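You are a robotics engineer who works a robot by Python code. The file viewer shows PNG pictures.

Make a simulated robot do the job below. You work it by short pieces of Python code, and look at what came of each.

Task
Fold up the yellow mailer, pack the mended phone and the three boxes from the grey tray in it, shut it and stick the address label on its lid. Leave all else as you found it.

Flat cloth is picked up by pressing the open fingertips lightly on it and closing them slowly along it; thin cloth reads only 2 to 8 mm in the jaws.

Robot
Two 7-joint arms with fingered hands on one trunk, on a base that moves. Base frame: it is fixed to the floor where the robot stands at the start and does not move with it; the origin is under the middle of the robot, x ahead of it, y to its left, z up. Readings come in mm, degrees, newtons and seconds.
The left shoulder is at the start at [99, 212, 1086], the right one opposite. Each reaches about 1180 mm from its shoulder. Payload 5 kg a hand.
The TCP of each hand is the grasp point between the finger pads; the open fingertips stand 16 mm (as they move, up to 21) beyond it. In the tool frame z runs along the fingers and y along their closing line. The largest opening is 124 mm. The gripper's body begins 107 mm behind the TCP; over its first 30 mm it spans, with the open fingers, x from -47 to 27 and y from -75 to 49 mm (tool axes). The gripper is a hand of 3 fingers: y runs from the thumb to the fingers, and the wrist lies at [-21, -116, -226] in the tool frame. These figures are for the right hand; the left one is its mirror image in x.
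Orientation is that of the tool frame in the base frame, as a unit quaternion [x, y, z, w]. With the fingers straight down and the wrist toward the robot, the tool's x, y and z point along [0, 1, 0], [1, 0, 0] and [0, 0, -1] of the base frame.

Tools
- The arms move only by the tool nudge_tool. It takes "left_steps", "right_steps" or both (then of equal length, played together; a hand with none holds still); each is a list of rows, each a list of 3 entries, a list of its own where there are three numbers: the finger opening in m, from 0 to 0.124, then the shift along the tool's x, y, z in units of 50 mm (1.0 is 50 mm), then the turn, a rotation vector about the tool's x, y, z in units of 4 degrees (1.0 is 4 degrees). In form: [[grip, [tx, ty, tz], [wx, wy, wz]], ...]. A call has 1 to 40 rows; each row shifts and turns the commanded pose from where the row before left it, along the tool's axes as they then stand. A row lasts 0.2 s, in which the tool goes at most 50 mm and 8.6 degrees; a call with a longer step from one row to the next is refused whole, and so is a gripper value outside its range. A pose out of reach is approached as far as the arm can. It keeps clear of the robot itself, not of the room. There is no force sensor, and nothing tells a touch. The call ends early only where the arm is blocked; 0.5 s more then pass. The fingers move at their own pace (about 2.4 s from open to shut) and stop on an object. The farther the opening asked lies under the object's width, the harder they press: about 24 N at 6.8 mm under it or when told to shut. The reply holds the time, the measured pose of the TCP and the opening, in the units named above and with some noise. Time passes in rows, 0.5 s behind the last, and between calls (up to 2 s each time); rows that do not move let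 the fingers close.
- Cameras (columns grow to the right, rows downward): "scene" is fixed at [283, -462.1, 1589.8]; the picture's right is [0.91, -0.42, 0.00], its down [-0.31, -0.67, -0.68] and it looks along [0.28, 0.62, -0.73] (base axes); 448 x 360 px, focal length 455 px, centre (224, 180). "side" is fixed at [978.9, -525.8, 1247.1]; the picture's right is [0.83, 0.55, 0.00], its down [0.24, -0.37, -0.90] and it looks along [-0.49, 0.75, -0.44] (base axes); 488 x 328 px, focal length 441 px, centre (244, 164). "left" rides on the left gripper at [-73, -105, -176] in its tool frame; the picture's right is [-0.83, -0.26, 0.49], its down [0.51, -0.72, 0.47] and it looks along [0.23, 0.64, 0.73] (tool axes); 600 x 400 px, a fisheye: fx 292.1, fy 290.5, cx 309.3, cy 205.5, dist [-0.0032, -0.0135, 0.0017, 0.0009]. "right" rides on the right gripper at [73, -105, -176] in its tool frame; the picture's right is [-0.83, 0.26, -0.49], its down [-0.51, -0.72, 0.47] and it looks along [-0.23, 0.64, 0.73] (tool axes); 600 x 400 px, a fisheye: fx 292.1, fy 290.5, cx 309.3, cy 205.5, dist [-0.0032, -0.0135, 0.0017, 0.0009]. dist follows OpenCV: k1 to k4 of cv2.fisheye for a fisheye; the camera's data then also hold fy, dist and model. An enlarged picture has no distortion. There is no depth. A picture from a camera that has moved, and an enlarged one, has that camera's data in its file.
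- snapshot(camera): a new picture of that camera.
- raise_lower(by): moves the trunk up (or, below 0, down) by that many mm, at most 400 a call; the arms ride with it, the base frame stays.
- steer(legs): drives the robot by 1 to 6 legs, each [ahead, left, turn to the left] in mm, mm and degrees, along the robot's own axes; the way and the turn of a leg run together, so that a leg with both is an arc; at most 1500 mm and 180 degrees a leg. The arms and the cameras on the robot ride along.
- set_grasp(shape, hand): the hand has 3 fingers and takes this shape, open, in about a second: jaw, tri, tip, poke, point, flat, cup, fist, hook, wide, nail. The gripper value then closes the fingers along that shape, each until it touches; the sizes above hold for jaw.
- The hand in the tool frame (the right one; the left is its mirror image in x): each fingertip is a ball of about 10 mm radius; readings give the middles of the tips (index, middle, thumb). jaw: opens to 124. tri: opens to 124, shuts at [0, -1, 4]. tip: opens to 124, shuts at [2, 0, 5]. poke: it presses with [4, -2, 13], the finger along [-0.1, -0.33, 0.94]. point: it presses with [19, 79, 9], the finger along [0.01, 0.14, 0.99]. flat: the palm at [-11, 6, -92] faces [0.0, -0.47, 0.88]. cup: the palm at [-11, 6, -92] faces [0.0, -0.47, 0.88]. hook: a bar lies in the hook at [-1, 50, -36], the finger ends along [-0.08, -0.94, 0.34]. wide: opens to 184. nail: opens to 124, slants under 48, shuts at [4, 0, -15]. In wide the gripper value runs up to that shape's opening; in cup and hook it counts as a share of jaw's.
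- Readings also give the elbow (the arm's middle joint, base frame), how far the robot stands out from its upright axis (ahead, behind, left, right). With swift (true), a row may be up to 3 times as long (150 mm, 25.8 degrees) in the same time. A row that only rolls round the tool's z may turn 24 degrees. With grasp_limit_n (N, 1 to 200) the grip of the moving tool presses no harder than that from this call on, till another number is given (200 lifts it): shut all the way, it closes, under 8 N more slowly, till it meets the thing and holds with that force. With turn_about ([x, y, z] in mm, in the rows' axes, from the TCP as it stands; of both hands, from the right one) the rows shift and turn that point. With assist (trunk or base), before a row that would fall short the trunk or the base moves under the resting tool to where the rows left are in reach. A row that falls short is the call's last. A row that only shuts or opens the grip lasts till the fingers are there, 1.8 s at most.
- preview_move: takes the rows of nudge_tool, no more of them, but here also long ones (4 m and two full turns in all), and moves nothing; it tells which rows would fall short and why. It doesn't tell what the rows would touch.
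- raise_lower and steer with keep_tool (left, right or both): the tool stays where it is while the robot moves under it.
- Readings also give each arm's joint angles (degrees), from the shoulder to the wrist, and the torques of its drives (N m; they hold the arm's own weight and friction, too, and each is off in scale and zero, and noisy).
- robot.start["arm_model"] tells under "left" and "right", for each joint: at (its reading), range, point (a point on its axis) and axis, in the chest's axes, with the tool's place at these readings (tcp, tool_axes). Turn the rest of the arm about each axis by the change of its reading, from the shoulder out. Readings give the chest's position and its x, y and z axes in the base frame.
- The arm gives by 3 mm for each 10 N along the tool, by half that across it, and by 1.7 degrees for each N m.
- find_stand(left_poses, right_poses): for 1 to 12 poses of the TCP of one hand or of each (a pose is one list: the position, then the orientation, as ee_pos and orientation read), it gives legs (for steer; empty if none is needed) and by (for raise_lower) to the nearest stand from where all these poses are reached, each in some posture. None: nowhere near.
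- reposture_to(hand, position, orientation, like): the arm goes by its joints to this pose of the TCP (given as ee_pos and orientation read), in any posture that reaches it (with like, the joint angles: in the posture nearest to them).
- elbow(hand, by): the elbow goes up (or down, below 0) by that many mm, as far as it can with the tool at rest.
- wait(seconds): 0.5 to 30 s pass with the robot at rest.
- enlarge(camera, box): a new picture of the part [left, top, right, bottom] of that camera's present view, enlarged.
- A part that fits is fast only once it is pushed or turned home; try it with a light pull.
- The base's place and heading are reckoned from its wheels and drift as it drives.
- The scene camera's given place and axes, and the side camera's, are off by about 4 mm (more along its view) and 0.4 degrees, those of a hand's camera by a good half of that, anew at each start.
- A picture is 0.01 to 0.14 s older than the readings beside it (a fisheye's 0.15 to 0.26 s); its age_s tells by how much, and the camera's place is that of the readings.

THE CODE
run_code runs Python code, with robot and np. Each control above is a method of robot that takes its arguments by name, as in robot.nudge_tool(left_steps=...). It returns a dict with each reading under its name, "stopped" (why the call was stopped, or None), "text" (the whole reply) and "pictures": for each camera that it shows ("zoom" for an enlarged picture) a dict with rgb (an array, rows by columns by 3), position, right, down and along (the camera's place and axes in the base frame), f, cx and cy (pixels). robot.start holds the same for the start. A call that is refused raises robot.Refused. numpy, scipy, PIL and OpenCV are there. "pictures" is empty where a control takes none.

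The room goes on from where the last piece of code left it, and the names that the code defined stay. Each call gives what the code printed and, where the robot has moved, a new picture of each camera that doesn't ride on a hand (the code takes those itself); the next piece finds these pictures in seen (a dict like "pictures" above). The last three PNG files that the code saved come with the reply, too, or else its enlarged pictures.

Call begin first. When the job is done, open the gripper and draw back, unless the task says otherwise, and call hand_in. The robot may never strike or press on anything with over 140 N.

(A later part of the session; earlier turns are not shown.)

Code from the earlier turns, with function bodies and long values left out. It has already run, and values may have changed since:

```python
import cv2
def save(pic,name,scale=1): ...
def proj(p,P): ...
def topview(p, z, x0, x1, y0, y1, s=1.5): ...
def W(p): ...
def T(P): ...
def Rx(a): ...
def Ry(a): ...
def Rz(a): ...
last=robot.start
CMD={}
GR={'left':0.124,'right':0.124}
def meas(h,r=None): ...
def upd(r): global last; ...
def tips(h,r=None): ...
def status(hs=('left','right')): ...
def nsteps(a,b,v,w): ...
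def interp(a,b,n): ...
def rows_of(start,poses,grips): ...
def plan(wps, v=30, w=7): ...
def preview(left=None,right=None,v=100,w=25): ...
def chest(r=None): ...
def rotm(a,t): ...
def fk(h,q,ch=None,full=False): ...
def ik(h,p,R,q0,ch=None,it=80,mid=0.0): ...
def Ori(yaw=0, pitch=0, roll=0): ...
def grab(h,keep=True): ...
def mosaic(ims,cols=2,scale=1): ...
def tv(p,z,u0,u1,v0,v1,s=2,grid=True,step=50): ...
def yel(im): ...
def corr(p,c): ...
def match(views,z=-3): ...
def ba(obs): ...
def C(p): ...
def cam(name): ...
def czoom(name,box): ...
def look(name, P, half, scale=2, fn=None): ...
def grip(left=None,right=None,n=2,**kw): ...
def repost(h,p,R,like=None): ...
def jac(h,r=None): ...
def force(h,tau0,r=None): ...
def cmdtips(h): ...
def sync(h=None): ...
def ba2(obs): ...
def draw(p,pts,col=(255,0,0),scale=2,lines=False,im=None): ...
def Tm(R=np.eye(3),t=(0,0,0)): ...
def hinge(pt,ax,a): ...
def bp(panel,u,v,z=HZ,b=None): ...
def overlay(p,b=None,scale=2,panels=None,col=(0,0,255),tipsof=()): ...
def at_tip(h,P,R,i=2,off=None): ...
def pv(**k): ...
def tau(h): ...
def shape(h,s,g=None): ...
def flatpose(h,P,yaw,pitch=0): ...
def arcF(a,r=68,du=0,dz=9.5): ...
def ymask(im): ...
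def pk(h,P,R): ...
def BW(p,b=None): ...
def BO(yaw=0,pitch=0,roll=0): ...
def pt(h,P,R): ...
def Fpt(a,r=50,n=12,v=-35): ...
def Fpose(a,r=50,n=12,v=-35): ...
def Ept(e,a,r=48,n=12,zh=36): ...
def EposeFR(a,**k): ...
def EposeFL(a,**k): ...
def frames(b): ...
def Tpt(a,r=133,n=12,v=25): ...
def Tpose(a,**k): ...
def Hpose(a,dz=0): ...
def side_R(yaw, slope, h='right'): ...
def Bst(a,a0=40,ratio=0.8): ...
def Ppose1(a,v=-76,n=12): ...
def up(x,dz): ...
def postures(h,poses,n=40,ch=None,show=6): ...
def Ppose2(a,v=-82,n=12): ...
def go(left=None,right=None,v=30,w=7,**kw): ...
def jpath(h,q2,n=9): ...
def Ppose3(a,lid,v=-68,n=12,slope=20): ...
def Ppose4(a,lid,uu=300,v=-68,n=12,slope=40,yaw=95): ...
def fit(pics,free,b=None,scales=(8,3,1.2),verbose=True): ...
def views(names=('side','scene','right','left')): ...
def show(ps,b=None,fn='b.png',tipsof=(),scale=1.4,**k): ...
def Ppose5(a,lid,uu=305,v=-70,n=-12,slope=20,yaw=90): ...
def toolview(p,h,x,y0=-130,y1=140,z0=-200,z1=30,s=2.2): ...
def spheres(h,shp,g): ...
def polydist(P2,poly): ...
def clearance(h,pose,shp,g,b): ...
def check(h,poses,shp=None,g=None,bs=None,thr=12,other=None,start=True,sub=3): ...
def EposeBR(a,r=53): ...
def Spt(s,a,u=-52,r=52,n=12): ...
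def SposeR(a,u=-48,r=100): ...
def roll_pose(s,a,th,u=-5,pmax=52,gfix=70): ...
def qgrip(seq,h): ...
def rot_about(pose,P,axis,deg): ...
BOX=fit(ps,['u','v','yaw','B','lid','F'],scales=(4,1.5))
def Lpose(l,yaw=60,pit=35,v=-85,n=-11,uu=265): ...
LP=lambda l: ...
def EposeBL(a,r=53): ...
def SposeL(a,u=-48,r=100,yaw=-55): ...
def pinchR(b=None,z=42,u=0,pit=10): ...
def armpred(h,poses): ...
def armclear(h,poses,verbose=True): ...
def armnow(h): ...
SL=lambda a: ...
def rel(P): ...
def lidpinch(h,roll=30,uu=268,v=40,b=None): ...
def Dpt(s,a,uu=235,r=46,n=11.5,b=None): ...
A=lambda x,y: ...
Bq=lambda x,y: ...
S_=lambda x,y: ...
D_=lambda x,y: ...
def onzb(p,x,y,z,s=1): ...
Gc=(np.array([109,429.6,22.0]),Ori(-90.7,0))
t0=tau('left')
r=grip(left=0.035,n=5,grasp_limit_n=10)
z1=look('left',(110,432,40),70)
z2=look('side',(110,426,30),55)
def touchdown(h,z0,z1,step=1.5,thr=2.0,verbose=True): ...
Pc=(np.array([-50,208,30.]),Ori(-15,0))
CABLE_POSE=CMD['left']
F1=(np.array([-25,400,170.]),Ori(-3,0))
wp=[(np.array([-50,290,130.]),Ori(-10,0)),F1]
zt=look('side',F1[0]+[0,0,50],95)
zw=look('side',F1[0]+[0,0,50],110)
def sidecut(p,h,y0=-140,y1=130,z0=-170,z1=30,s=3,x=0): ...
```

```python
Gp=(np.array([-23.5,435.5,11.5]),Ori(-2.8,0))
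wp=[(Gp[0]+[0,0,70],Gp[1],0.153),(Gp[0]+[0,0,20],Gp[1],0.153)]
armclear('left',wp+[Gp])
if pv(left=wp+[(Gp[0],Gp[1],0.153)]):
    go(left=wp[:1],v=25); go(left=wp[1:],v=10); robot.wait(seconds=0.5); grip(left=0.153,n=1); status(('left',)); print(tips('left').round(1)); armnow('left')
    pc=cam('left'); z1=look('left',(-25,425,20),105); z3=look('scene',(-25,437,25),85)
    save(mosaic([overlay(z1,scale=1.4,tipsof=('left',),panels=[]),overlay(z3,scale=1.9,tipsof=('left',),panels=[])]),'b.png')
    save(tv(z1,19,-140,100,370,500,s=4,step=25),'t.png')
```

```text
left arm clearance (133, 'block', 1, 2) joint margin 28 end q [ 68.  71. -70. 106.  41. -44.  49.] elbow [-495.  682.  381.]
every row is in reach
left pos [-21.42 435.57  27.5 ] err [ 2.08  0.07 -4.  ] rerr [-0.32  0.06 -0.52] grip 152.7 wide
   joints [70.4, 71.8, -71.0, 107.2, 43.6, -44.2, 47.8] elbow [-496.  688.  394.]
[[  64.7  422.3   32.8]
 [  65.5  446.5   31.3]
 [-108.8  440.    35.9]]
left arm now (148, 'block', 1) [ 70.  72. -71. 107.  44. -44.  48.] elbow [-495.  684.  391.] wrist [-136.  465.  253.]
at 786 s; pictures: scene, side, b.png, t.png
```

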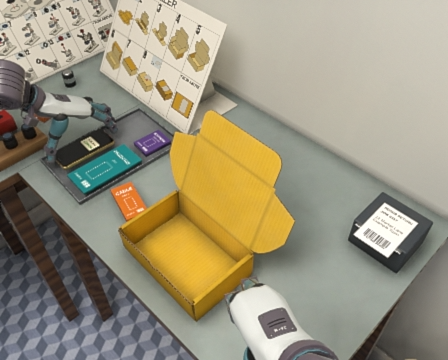

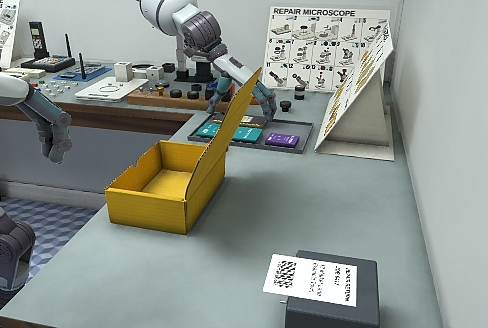

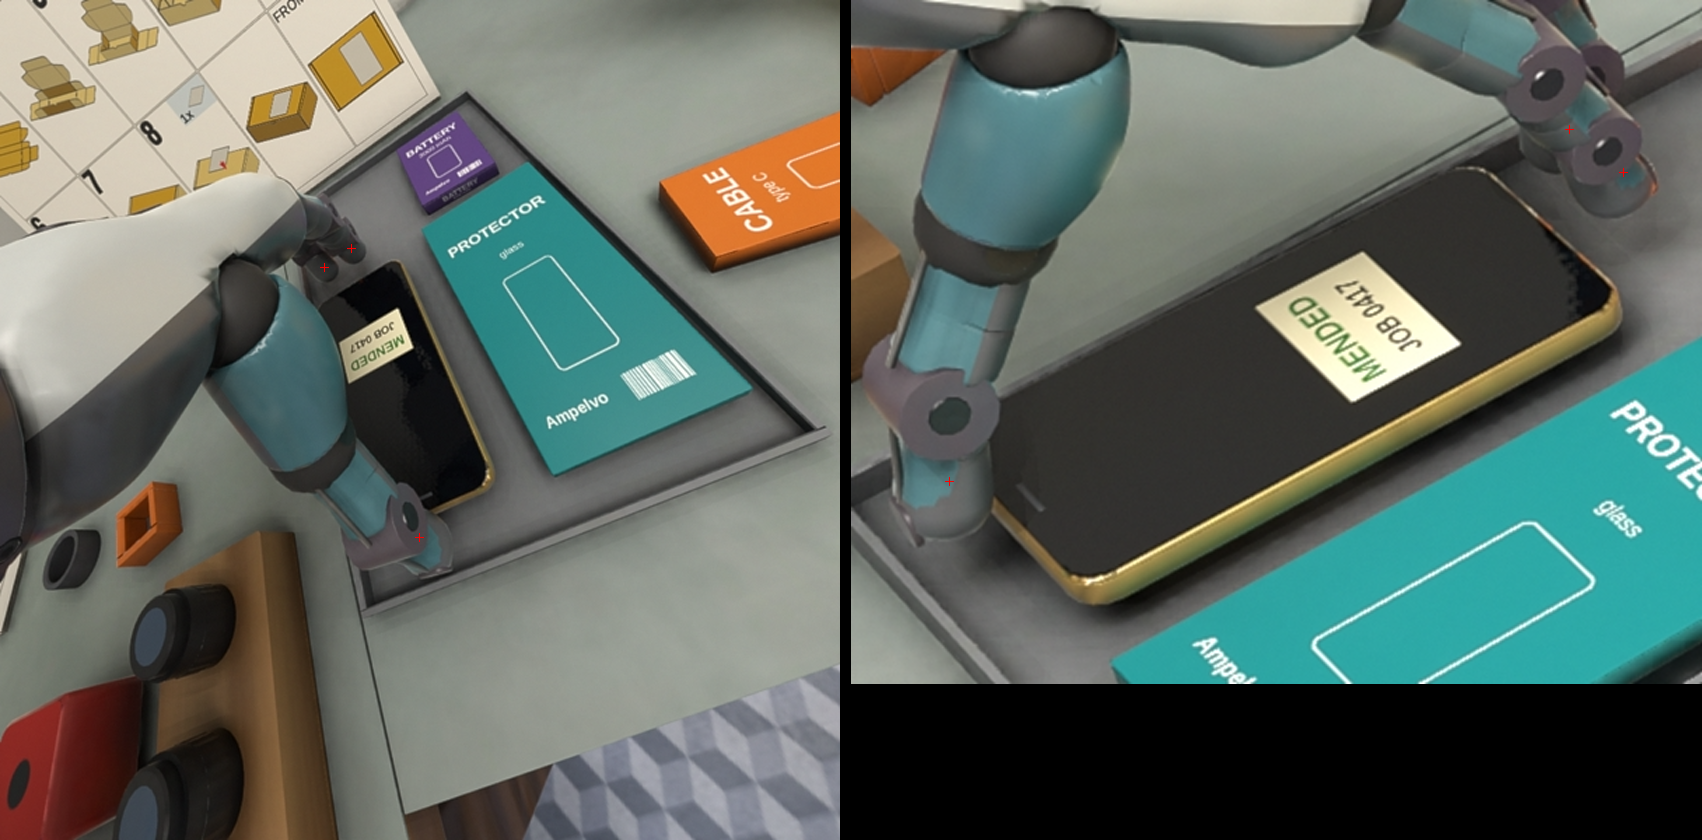

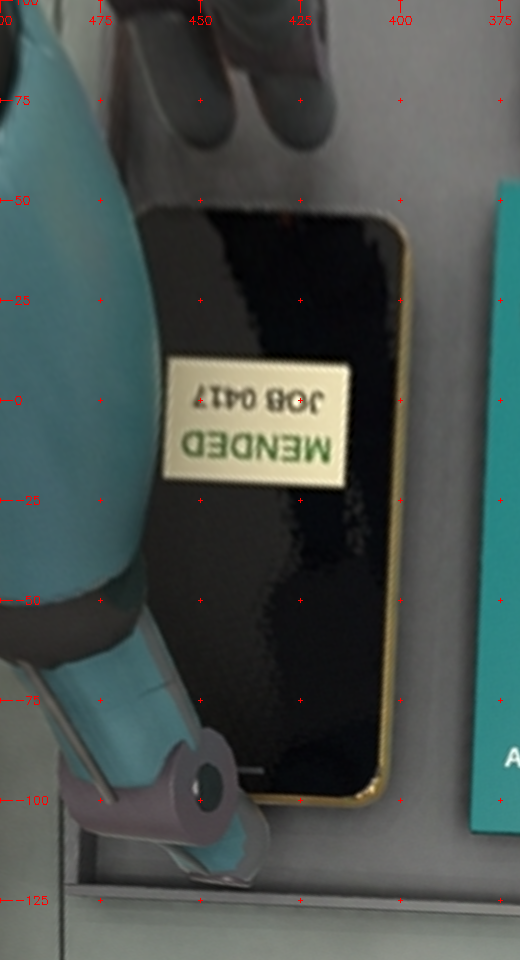

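```python
Gp=(np.array([-26.5,436,12.0]),Ori(-2.4,1.3))
go(left=[up(Gp,18)],v=4); go(left=[up(Gp,9)],v=4); grip(left=0.153,n=1); t0=tau('left'); print(tips('left').round(1))
go(left=[up(Gp,4)],v=3); print(tips('left').round(1),force('left',t0).round(1))
go(left=[up(Gp,0)],v=3); print(tips('left').round(1),force('left',t0).round(1))
z1=look('left',(-25,425,20),105); z3=look('scene',(-25,437,20),75)
save(mosaic([overlay(z1,scale=1.4,tipsof=('left',),panels=[]),overlay(z3,scale=1.9,tipsof=('left',),panels=[])]),'b.png')
```

```text
[[  61.   423.    24.6]
 [  61.6  447.2   23.3]
 [-112.6  439.1   24.6]]
[[  59.2  422.9   20.3]
 [  59.8  447.1   19. ]
 [-114.4  439.    21.5]] [-1.7  0.1  4.6]
[[  61.   422.5   18.6]
 [  61.6  446.7   17.4]
 [-113.1  440.    21.1]] [-1.7 -0.2  8.3]
at 789 s; pictures: scene, side, b.png
```

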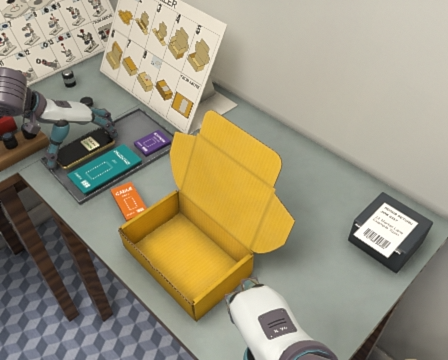

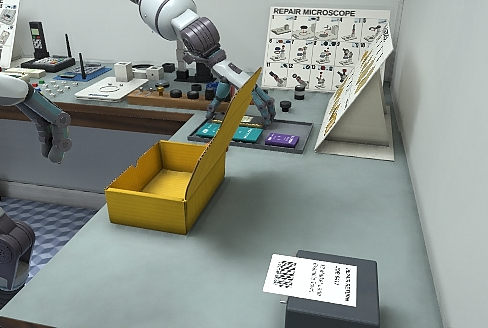

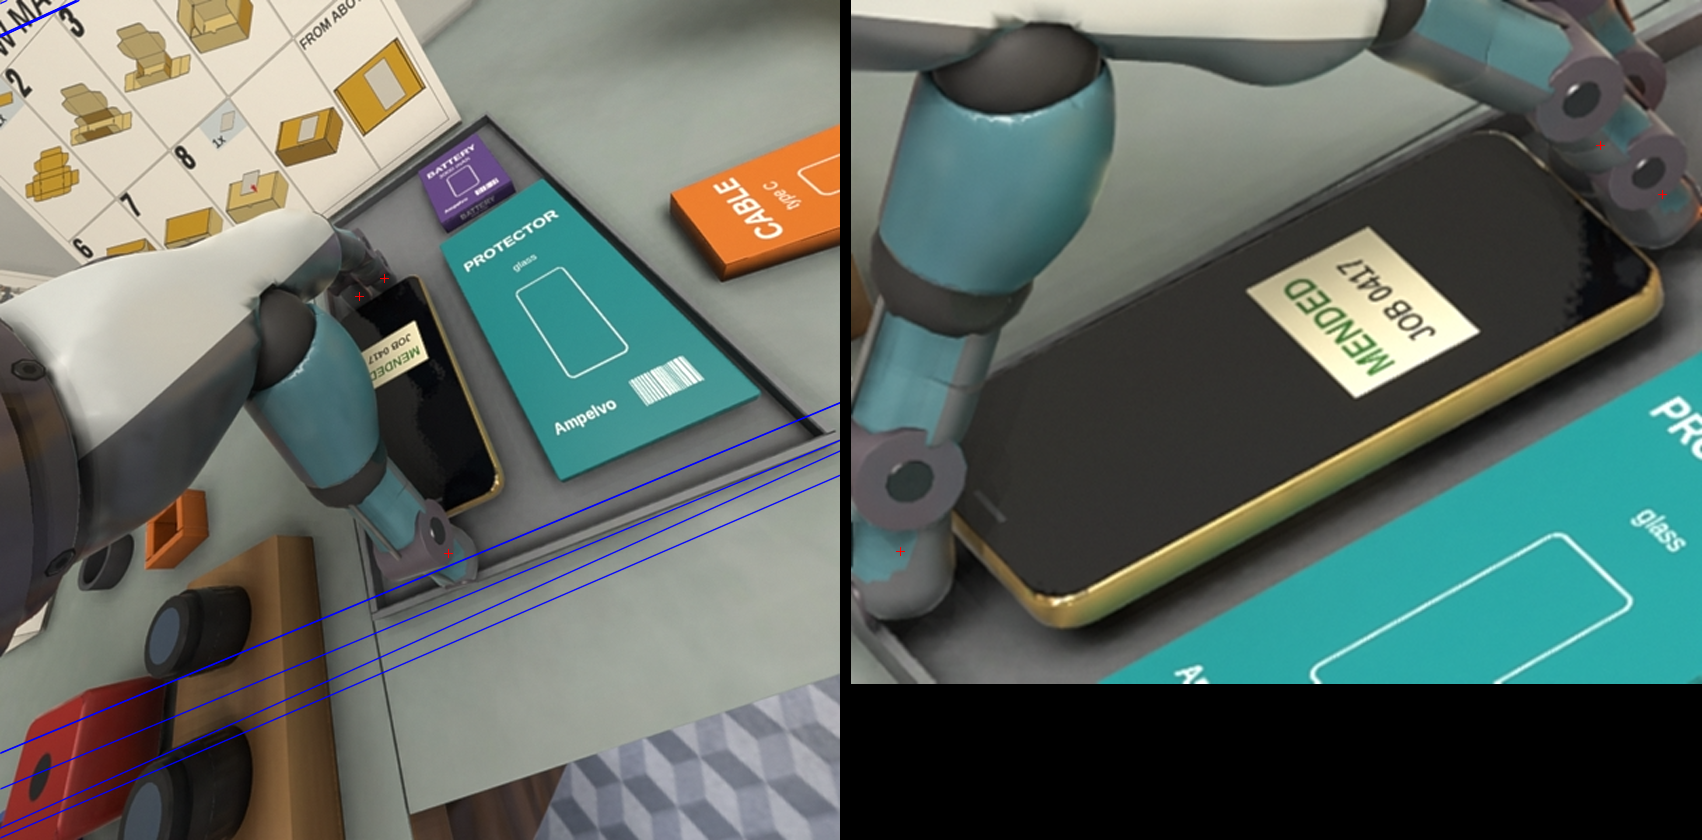

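```python
go(left=[up(Gp,8)],v=3); 
Gp=(np.array([-20.5,436,12.0]),Ori(-2.4,1.3))
go(left=[up(Gp,8)],v=2); grip(left=0.153,n=1); t0=tau('left'); print(tips('left').round(1))
for dz in (5,2.5,0):
    go(left=[up(Gp,dz)],v=3); f=force('left',t0); print(tips('left').round(1).tolist(),f.round(1))
    if f[2]>6: break
z1=look('left',(-100,437,15),45); z3=look('scene',(-30,437,20),85)
save(mosaic([overlay(z1,scale=1.4,tipsof=('left',),panels=['base']),overlay(z3,scale=1.9,tipsof=('left',),panels=['base'])]),'b.png')
```

```text
[[  67.6  424.6   24.8]
 [  68.1  448.8   23.4]
 [-105.7  440.4   23.2]]
[[69.1, 423.9, 21.1], [69.6, 448.1, 19.7], [-104.2, 439.8, 19.5]] [-1.6  0.1  0.6]
[[66.0, 423.4, 18.3], [66.5, 447.5, 16.9], [-107.3, 439.2, 16.7]] [-1.8 -0.1  1. ]
[[66.7, 423.7, 17.1], [67.2, 447.9, 15.7], [-106.5, 440.7, 15.3]] [ 0.4  0.  -0.1]
at 793 s; pictures: scene, side, b.png
```

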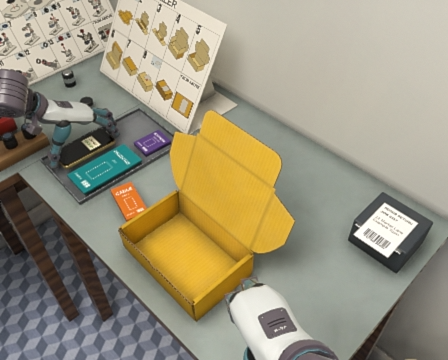

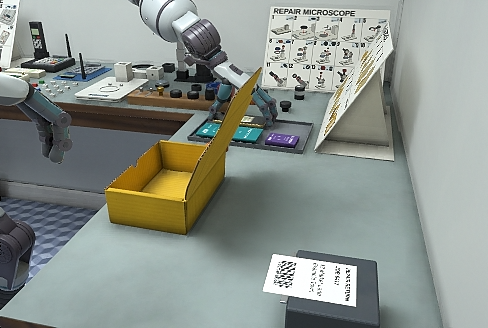

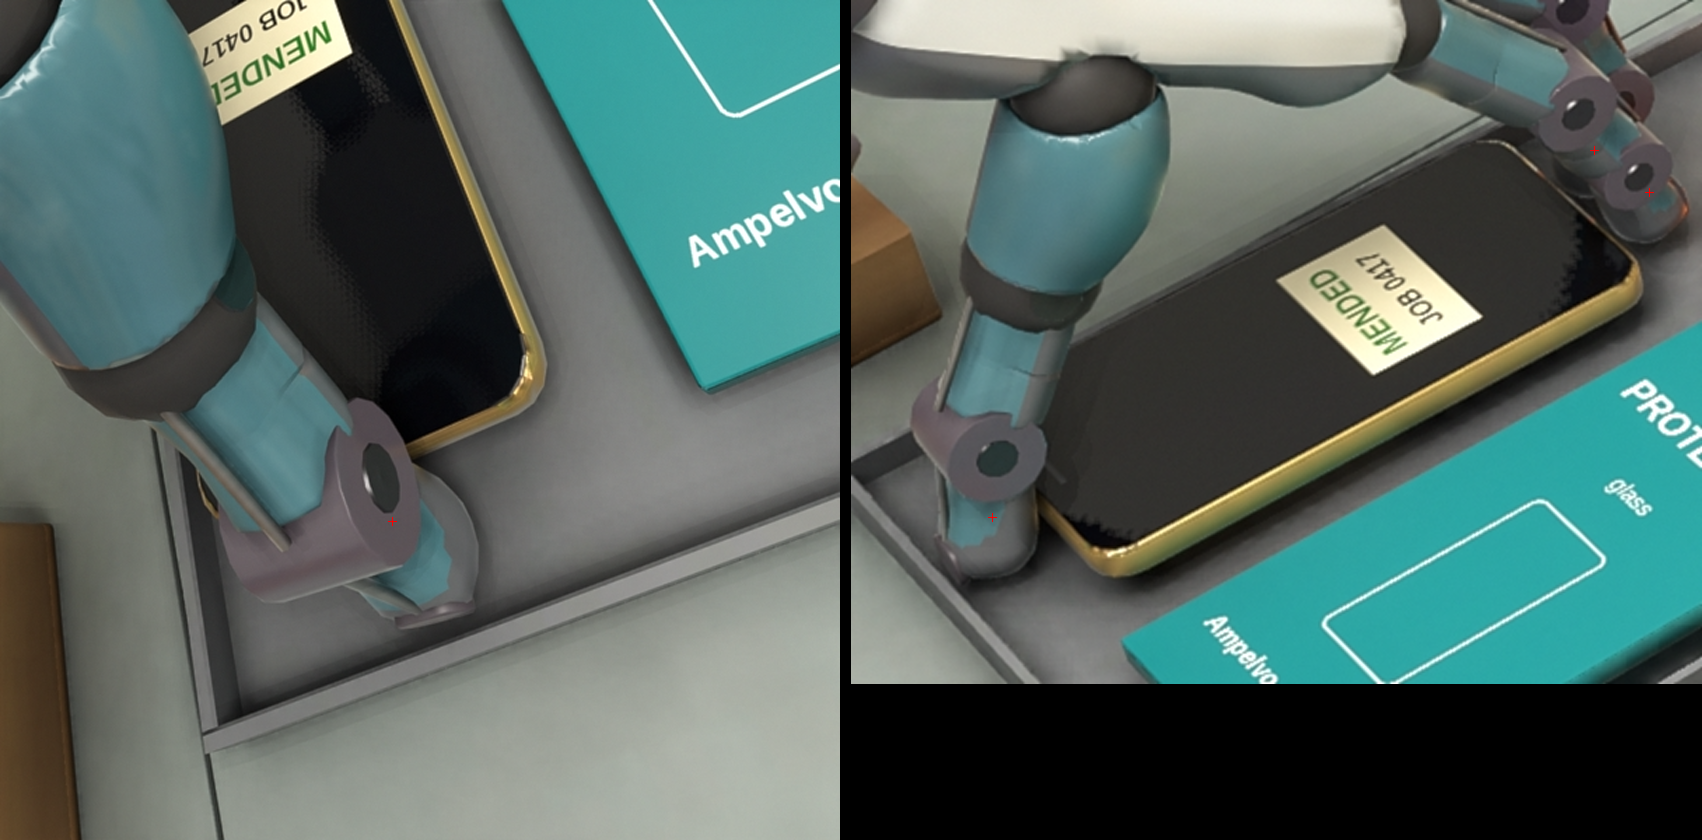

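```python
go(left=[up(Gp,-1.0)],v=2)
r=grip(left=0.135,n=5,grasp_limit_n=15); print(r['left_grip_width'],tips('left').round(1).tolist(),r['left_fingertips'])
go(left=[up(Gp,9)],v=2.5); r=grip(left=0.135,n=3); print(r['left_grip_width'],tips('left').round(1).tolist(),r['left_fingertips'])
z1=look('left',(-60,437,25),70); z3=look('scene',(-25,437,25),85); z2=look('side',(40,437,22),45)
save(mosaic([cv2.resize(z1['rgb'],None,fx=1.2,fy=1.2),cv2.resize(z3['rgb'],None,fx=1.9,fy=1.9),cv2.resize(z2['rgb'],None,fx=1.6,fy=1.6)]),'b.png')
```

```text
144.9 [[60.9, 421.5, 15.0], [62.0, 446.7, 13.0], [-103.5, 439.0, 12.1]] [[-9.5, 81.3, -2.7], [15.7, 81.2, -0.8], [0.3, -83.7, -4.6]]
144.8 [[62.4, 422.6, 21.7], [63.7, 446.3, 20.1], [-100.6, 439.9, 19.4]] [[-9.5, 81.3, -2.7], [14.3, 81.4, -1.1], [0.3, -82.4, -3.8]]
at 797 s; pictures: scene, side, b.png
```

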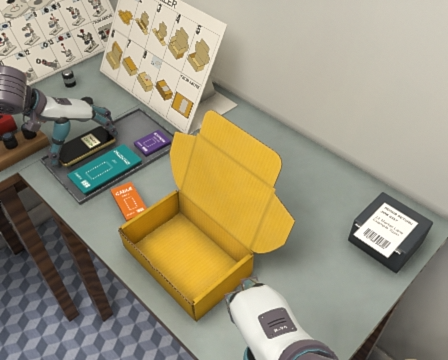

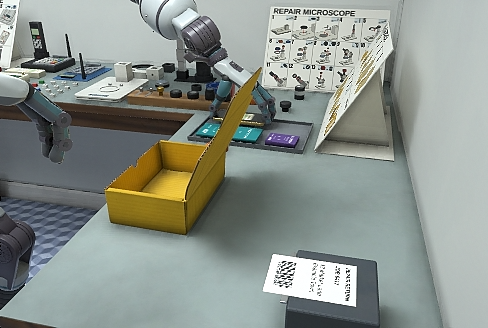

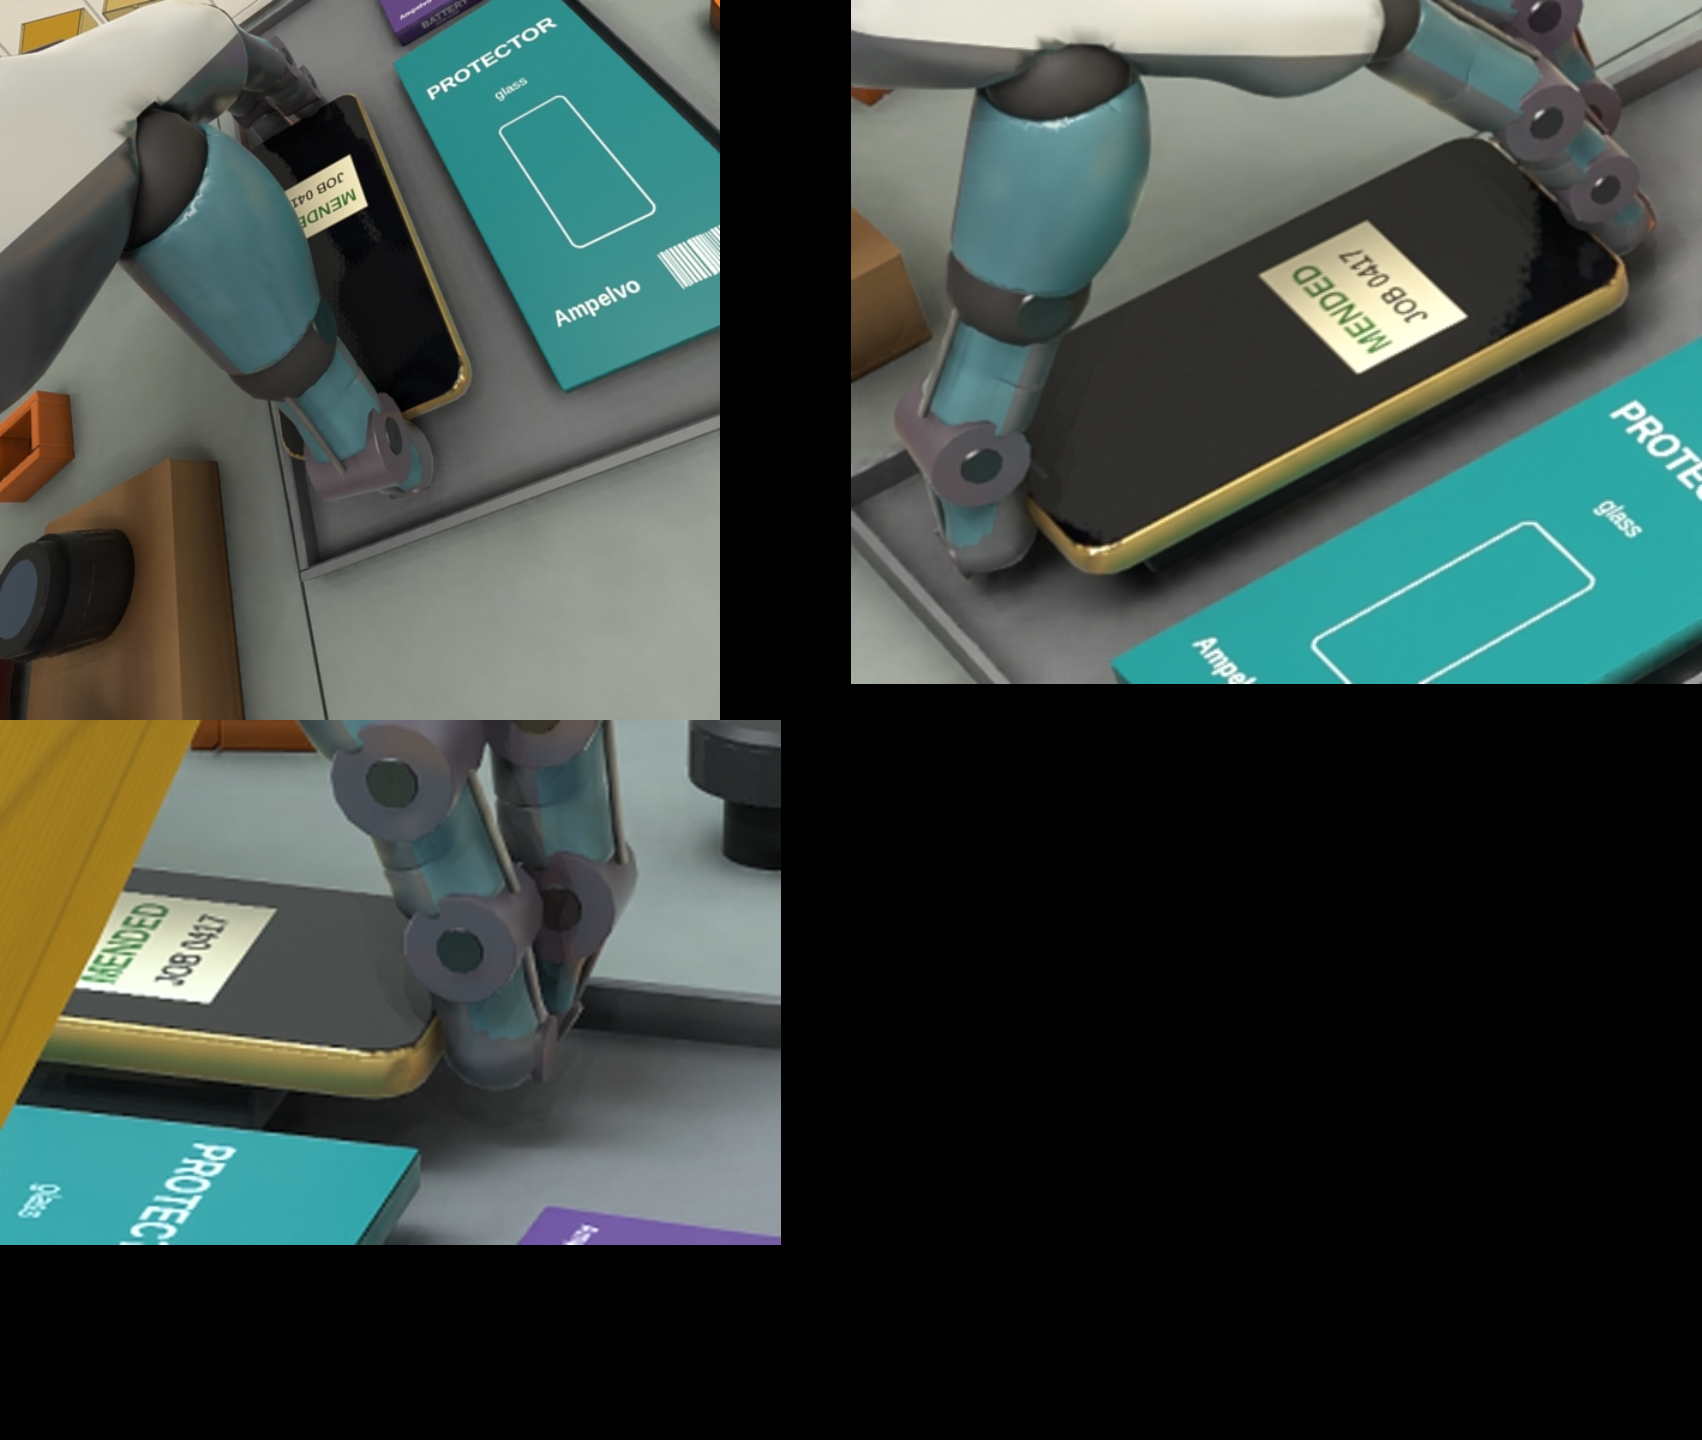

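```python
box_=[330,200,480,350]
a1=czoom('left',box_); go(left=[up(Gp,18)],v=4); robot.wait(seconds=5); r=grip(left=0.135,n=1); a2=czoom('left',box_); print(r['left_grip_width'],r['left_fingertips'])
save(mosaic([a1['rgb'],a2['rgb'],cv2.absdiff(a1['rgb'],a2['rgb'])],cols=3),'b.png')
```

```text
143.4 [[-9.2, 80.6, -1.3], [14.9, 80.0, 0.1], [-0.3, -83.6, -3.7]]
at 803 s; pictures: scene, side, b.png
```

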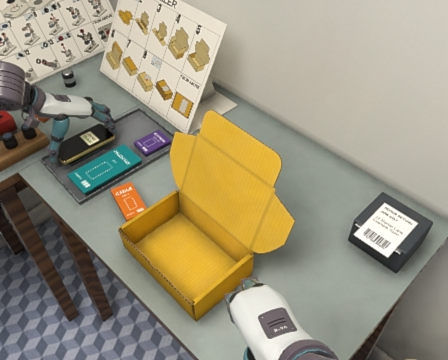

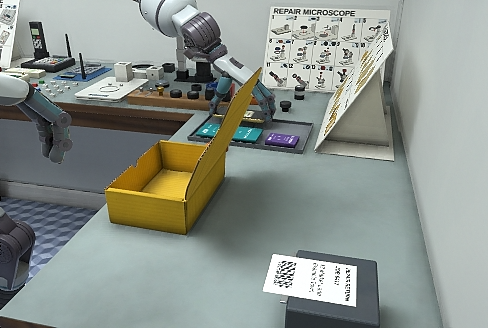

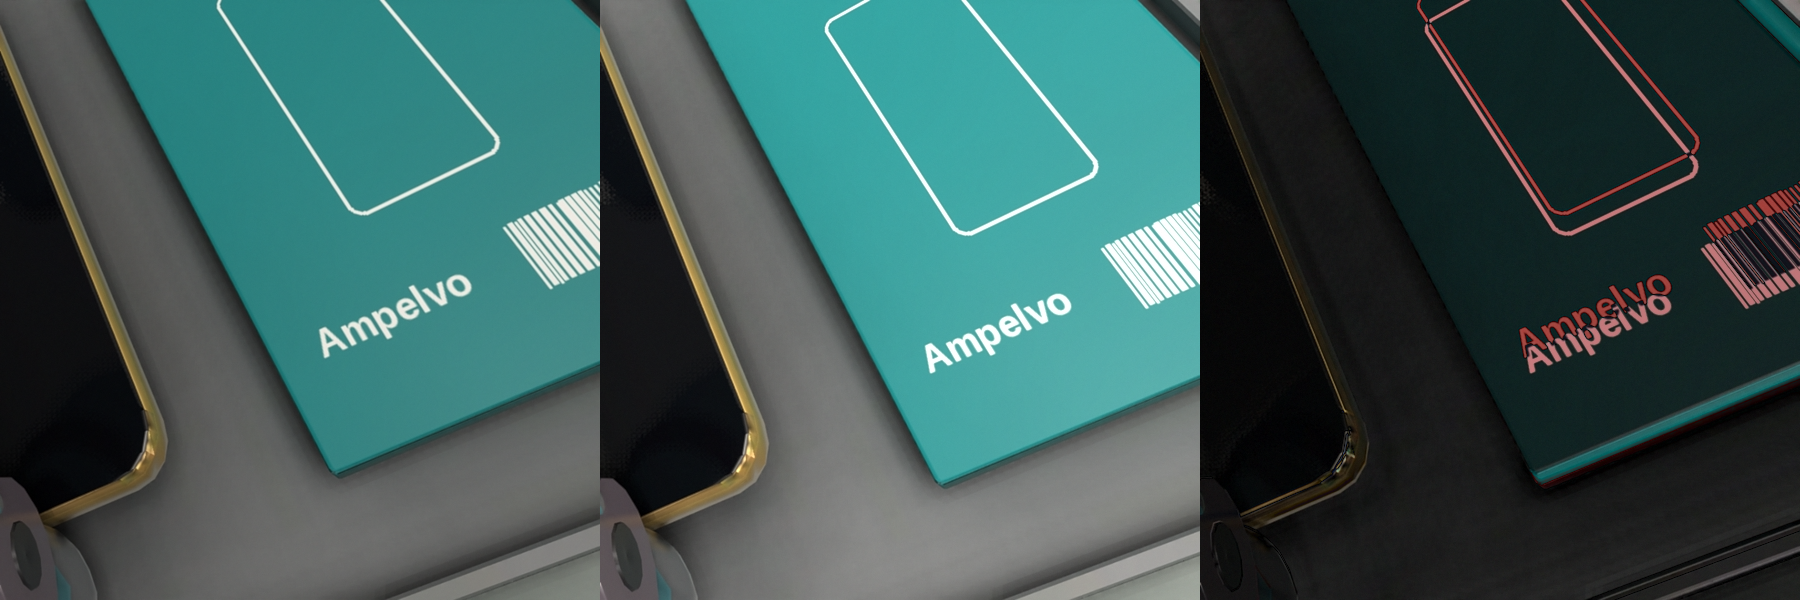

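```python
Rb=Ori(-90+BOX['yaw']+0.4,1.3)
Pp=(BW((2,0,10)),Rb)
wp=[(np.array([-30,420,60.]),Gp[1]),(np.array([-55,330,80.]),Ori(-60,1.3)),(np.array([-58,270,100.]),Rb),(Pp[0]+[0,0,95],Rb)]
armclear('left',wp+[Pp])
if pv(left=wp+[Pp]):
    go(left=wp,v=14,w=3.5); r=grip(left=0.135,n=1); print(r['left_grip_width']); status(('left',))
    go(left=[(Pp[0]+[0,0,76],Rb)],v=6); robot.wait(seconds=0.5); grip(left=0.135,n=1)
    print([rel(t) for t in tips('left')])
    ps=views(); b=fit(ps,['lid','B','F','u','v','yaw']); show(ps,b,tipsof=('left',))
```

```text
left arm clearance (154, 'block', 1, 0) joint margin 32 end q [ 82.  35. -81.  96.  88. -52. -41.] elbow [-282.  489.  300.]
every row is in reach
143.0
left pos [-57.38   8.08 100.9 ] err [ 0.52  1.13 -4.1 ] rerr [-0.23 -0.09 -0.01] grip 143.0 wide
   joints [87.0, 37.4, -78.1, 101.2, 90.7, -56.9, -35.9] elbow [-276.  503.  337.]
[array([ -6.9, -79.5,  87.2]), array([ 17.2, -78.8,  85.9]), array([ 0.3, 85.5, 85.9])]
{'lid': -22.3, 'B': 87.6, 'F': 89.0, 'u': -60.7, 'v': 9.3, 'yaw': -1.6} inliers 0.52
at 816 s; pictures: scene, side, b.png
```

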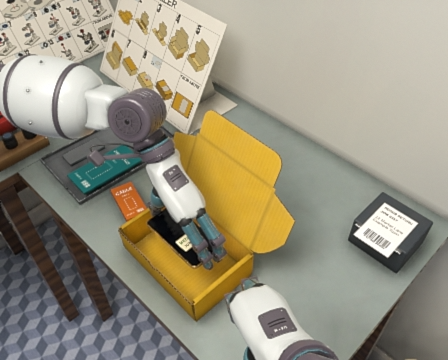

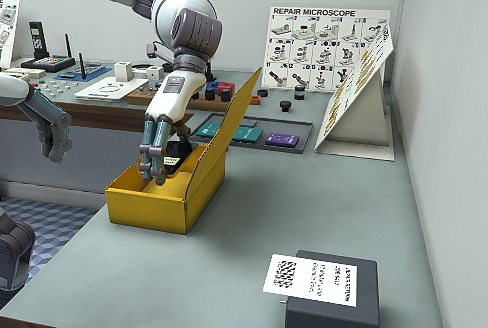

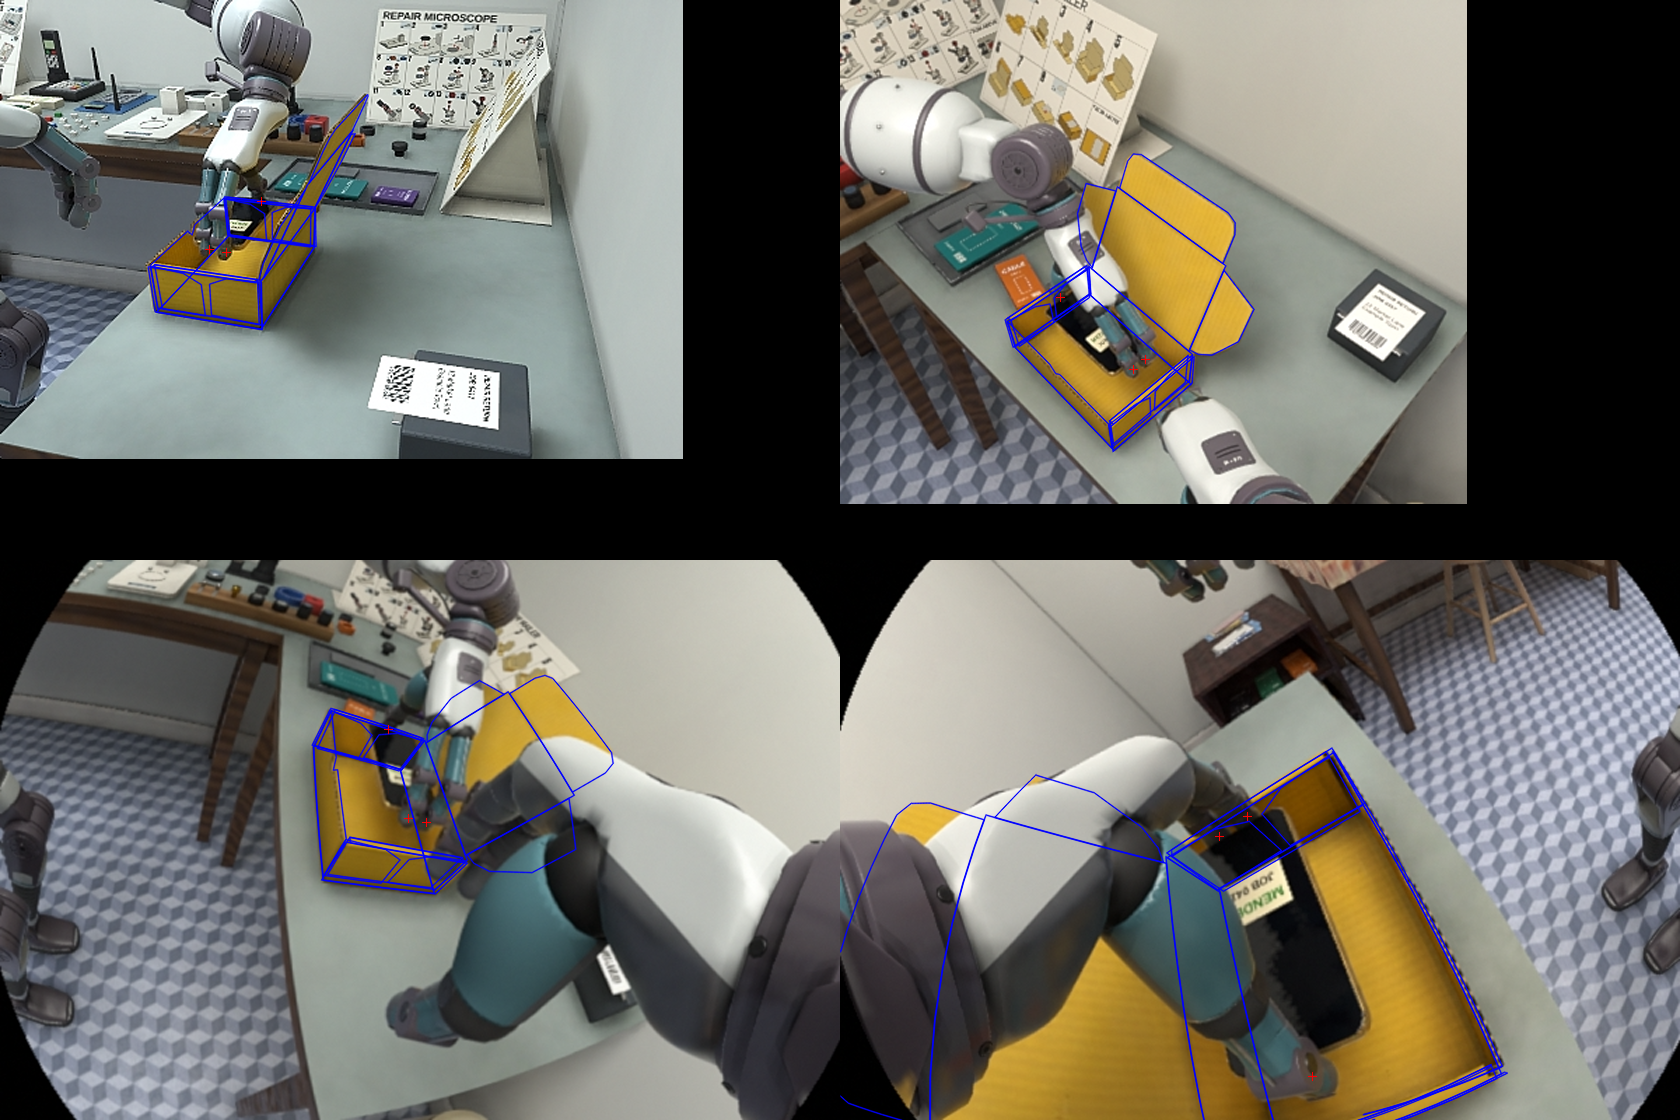

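```python
BOX.update(u=-60.4,v=8.3,yaw=-1.5,F=86,B=87,lid=-21.5)
t0=tau('left')
for z in (65,45,25):
    go(left=[(np.r_[Pp[0][:2],z],Rb)],v=7); print(z,force('left',t0).round(1),last['left_grip_width'])
touchdown('left',19,8); print([rel(t) for t in tips('left')])
z1=look('left',BW((0,30,10)),90); save(z1,'z1.png',1.4)
```

```text
65 [ 0.9 -0.1 -0.8] 142.9
45 [ 1.7 -0.6 -0.9] 142.9
25 [ 2.4 -0.8 -1.7] 142.9
17.5 meas 14.6 de 0.6 f [-0.6  1.1  0.1]
16.0 meas 12.7 de 0.2 f [ 0.1 -0.2 -0.4]
14.5 meas 12.0 de 1.0 f [ 0.2 -0.1  0.3]
13.0 meas 11.8 de 2.3 f [ 0.3 -0.5  1.3]
11.5 meas 11.4 de 3.4 f [-0.4  0.4  5. ]
[array([ -7.4, -80.8,  15. ]), array([ 16.7, -80.1,  13.6]), array([ 2. , 84. , 13.1])]
at 822 s; pictures: scene, side, z1.png
```

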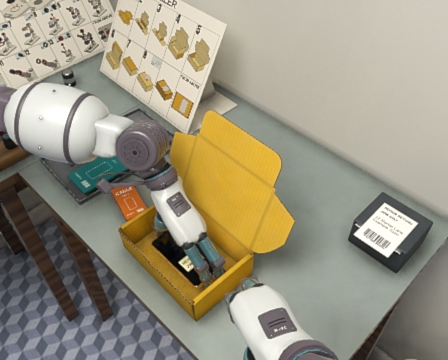

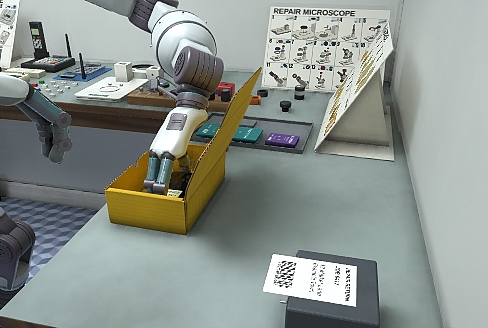

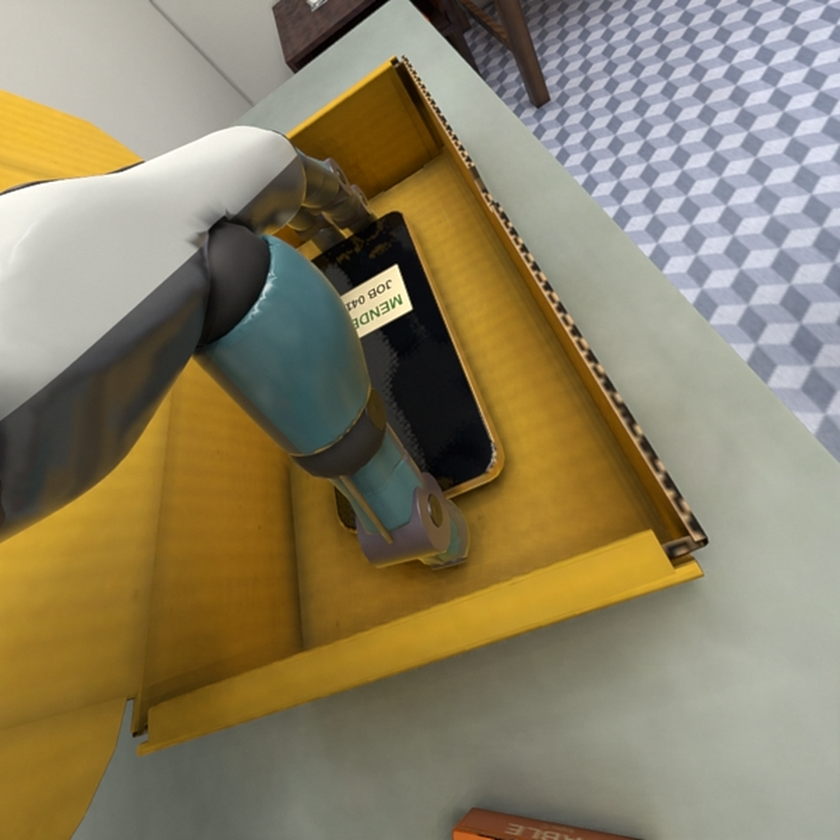

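```python
go(left=[(np.r_[Pp[0][:2],13.2],Rb)],v=2)
for n_ in (5,2,1):
    r=grip(left=0.135,n=2,grasp_limit_n=n_); print(n_,r['left_grip_width'])
r=grip(left=0.153,n=3); print(r['left_grip_width'])
z1=look('left',BW((0,30,10)),90)
go(left=[(np.r_[Pp[0][:2],40],Rb)],v=6); go(left=[(np.r_[Pp[0][:2],120],Rb)],v=14,grasp_limit_n=200)
z2=look('left',BW((0,0,10)),120)
save(mosaic([cv2.resize(z1['rgb'],None,fx=1.3,fy=1.3),cv2.resize(z2['rgb'],None,fx=1.3,fy=1.3)]),'b.png')
```

```text
5 143.3
2 145.2
1 145.2
153.2
at 830 s; pictures: scene, side, b.png
```

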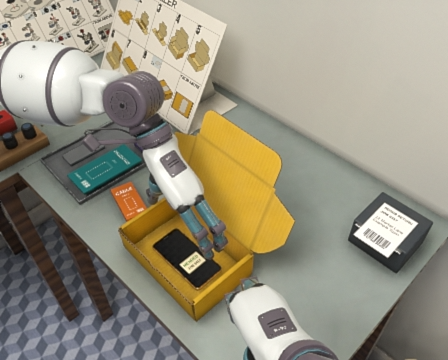

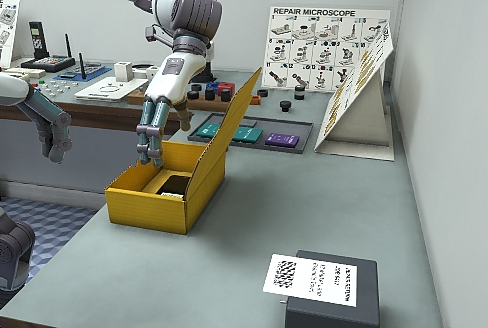

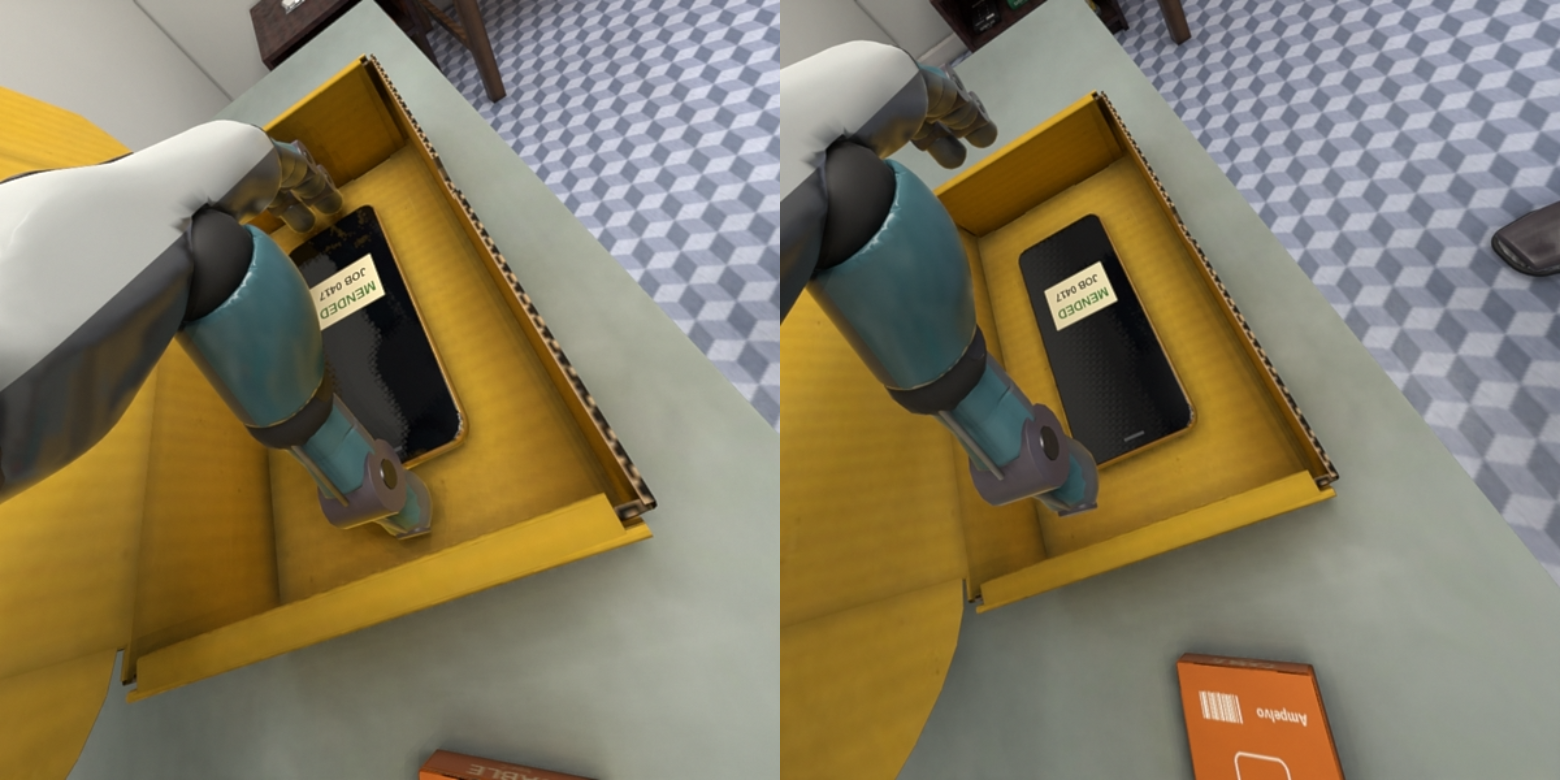

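```python
wp=[(np.array([-55,180,150.]),Rb)]
go(left=wp,v=25); shape('left','tip',0.098)
Rt=Ori(-92.7,0)
H1=(np.array([-27,346,55.]),Rt)
wp=[(np.array([-35,330,110.]),Rt),H1]
armclear('left',wp)
if pv(left=wp):
    go(left=wp,v=20); robot.wait(seconds=0.5); grip(left=0.098,n=1); status(('left',)); print(tips('left').round(1))
    z1=look('left',(-35,360,18),110)
    save(mosaic([overlay(z1,scale=1.4,tipsof=('left',),panels=['sL']),tv(z1,18,-140,80,270,480,s=3.8,step=25)]),'b.png')
```

```text
left tip 100.7 [[-0.3, 59.6, 5.3], [12.6, -3.6, -56.7], [0.4, -60.2, 4.4]]
left arm clearance (176, 'block', 0.62, 1) joint margin 42 end q [ 81.  59. -72.  88. 111. -67. -76.] elbow [-399.  632.  369.]
every row is in reach
left pos [-27.62 347.63  51.6 ] err [-0.62  1.63 -3.4 ] rerr [-0.18  0.27 -0.18] grip 100.7 tip
   joints [80.7, 58.9, -72.3, 87.6, 110.9, -66.8, -76.3] elbow [-399.  632.  366.]
[[-30.9 288.1  46.5]
 [-15.  350.8 107.6]
 [-24.2 407.7  47. ]]
at 838 s; pictures: scene, side, b.png
```

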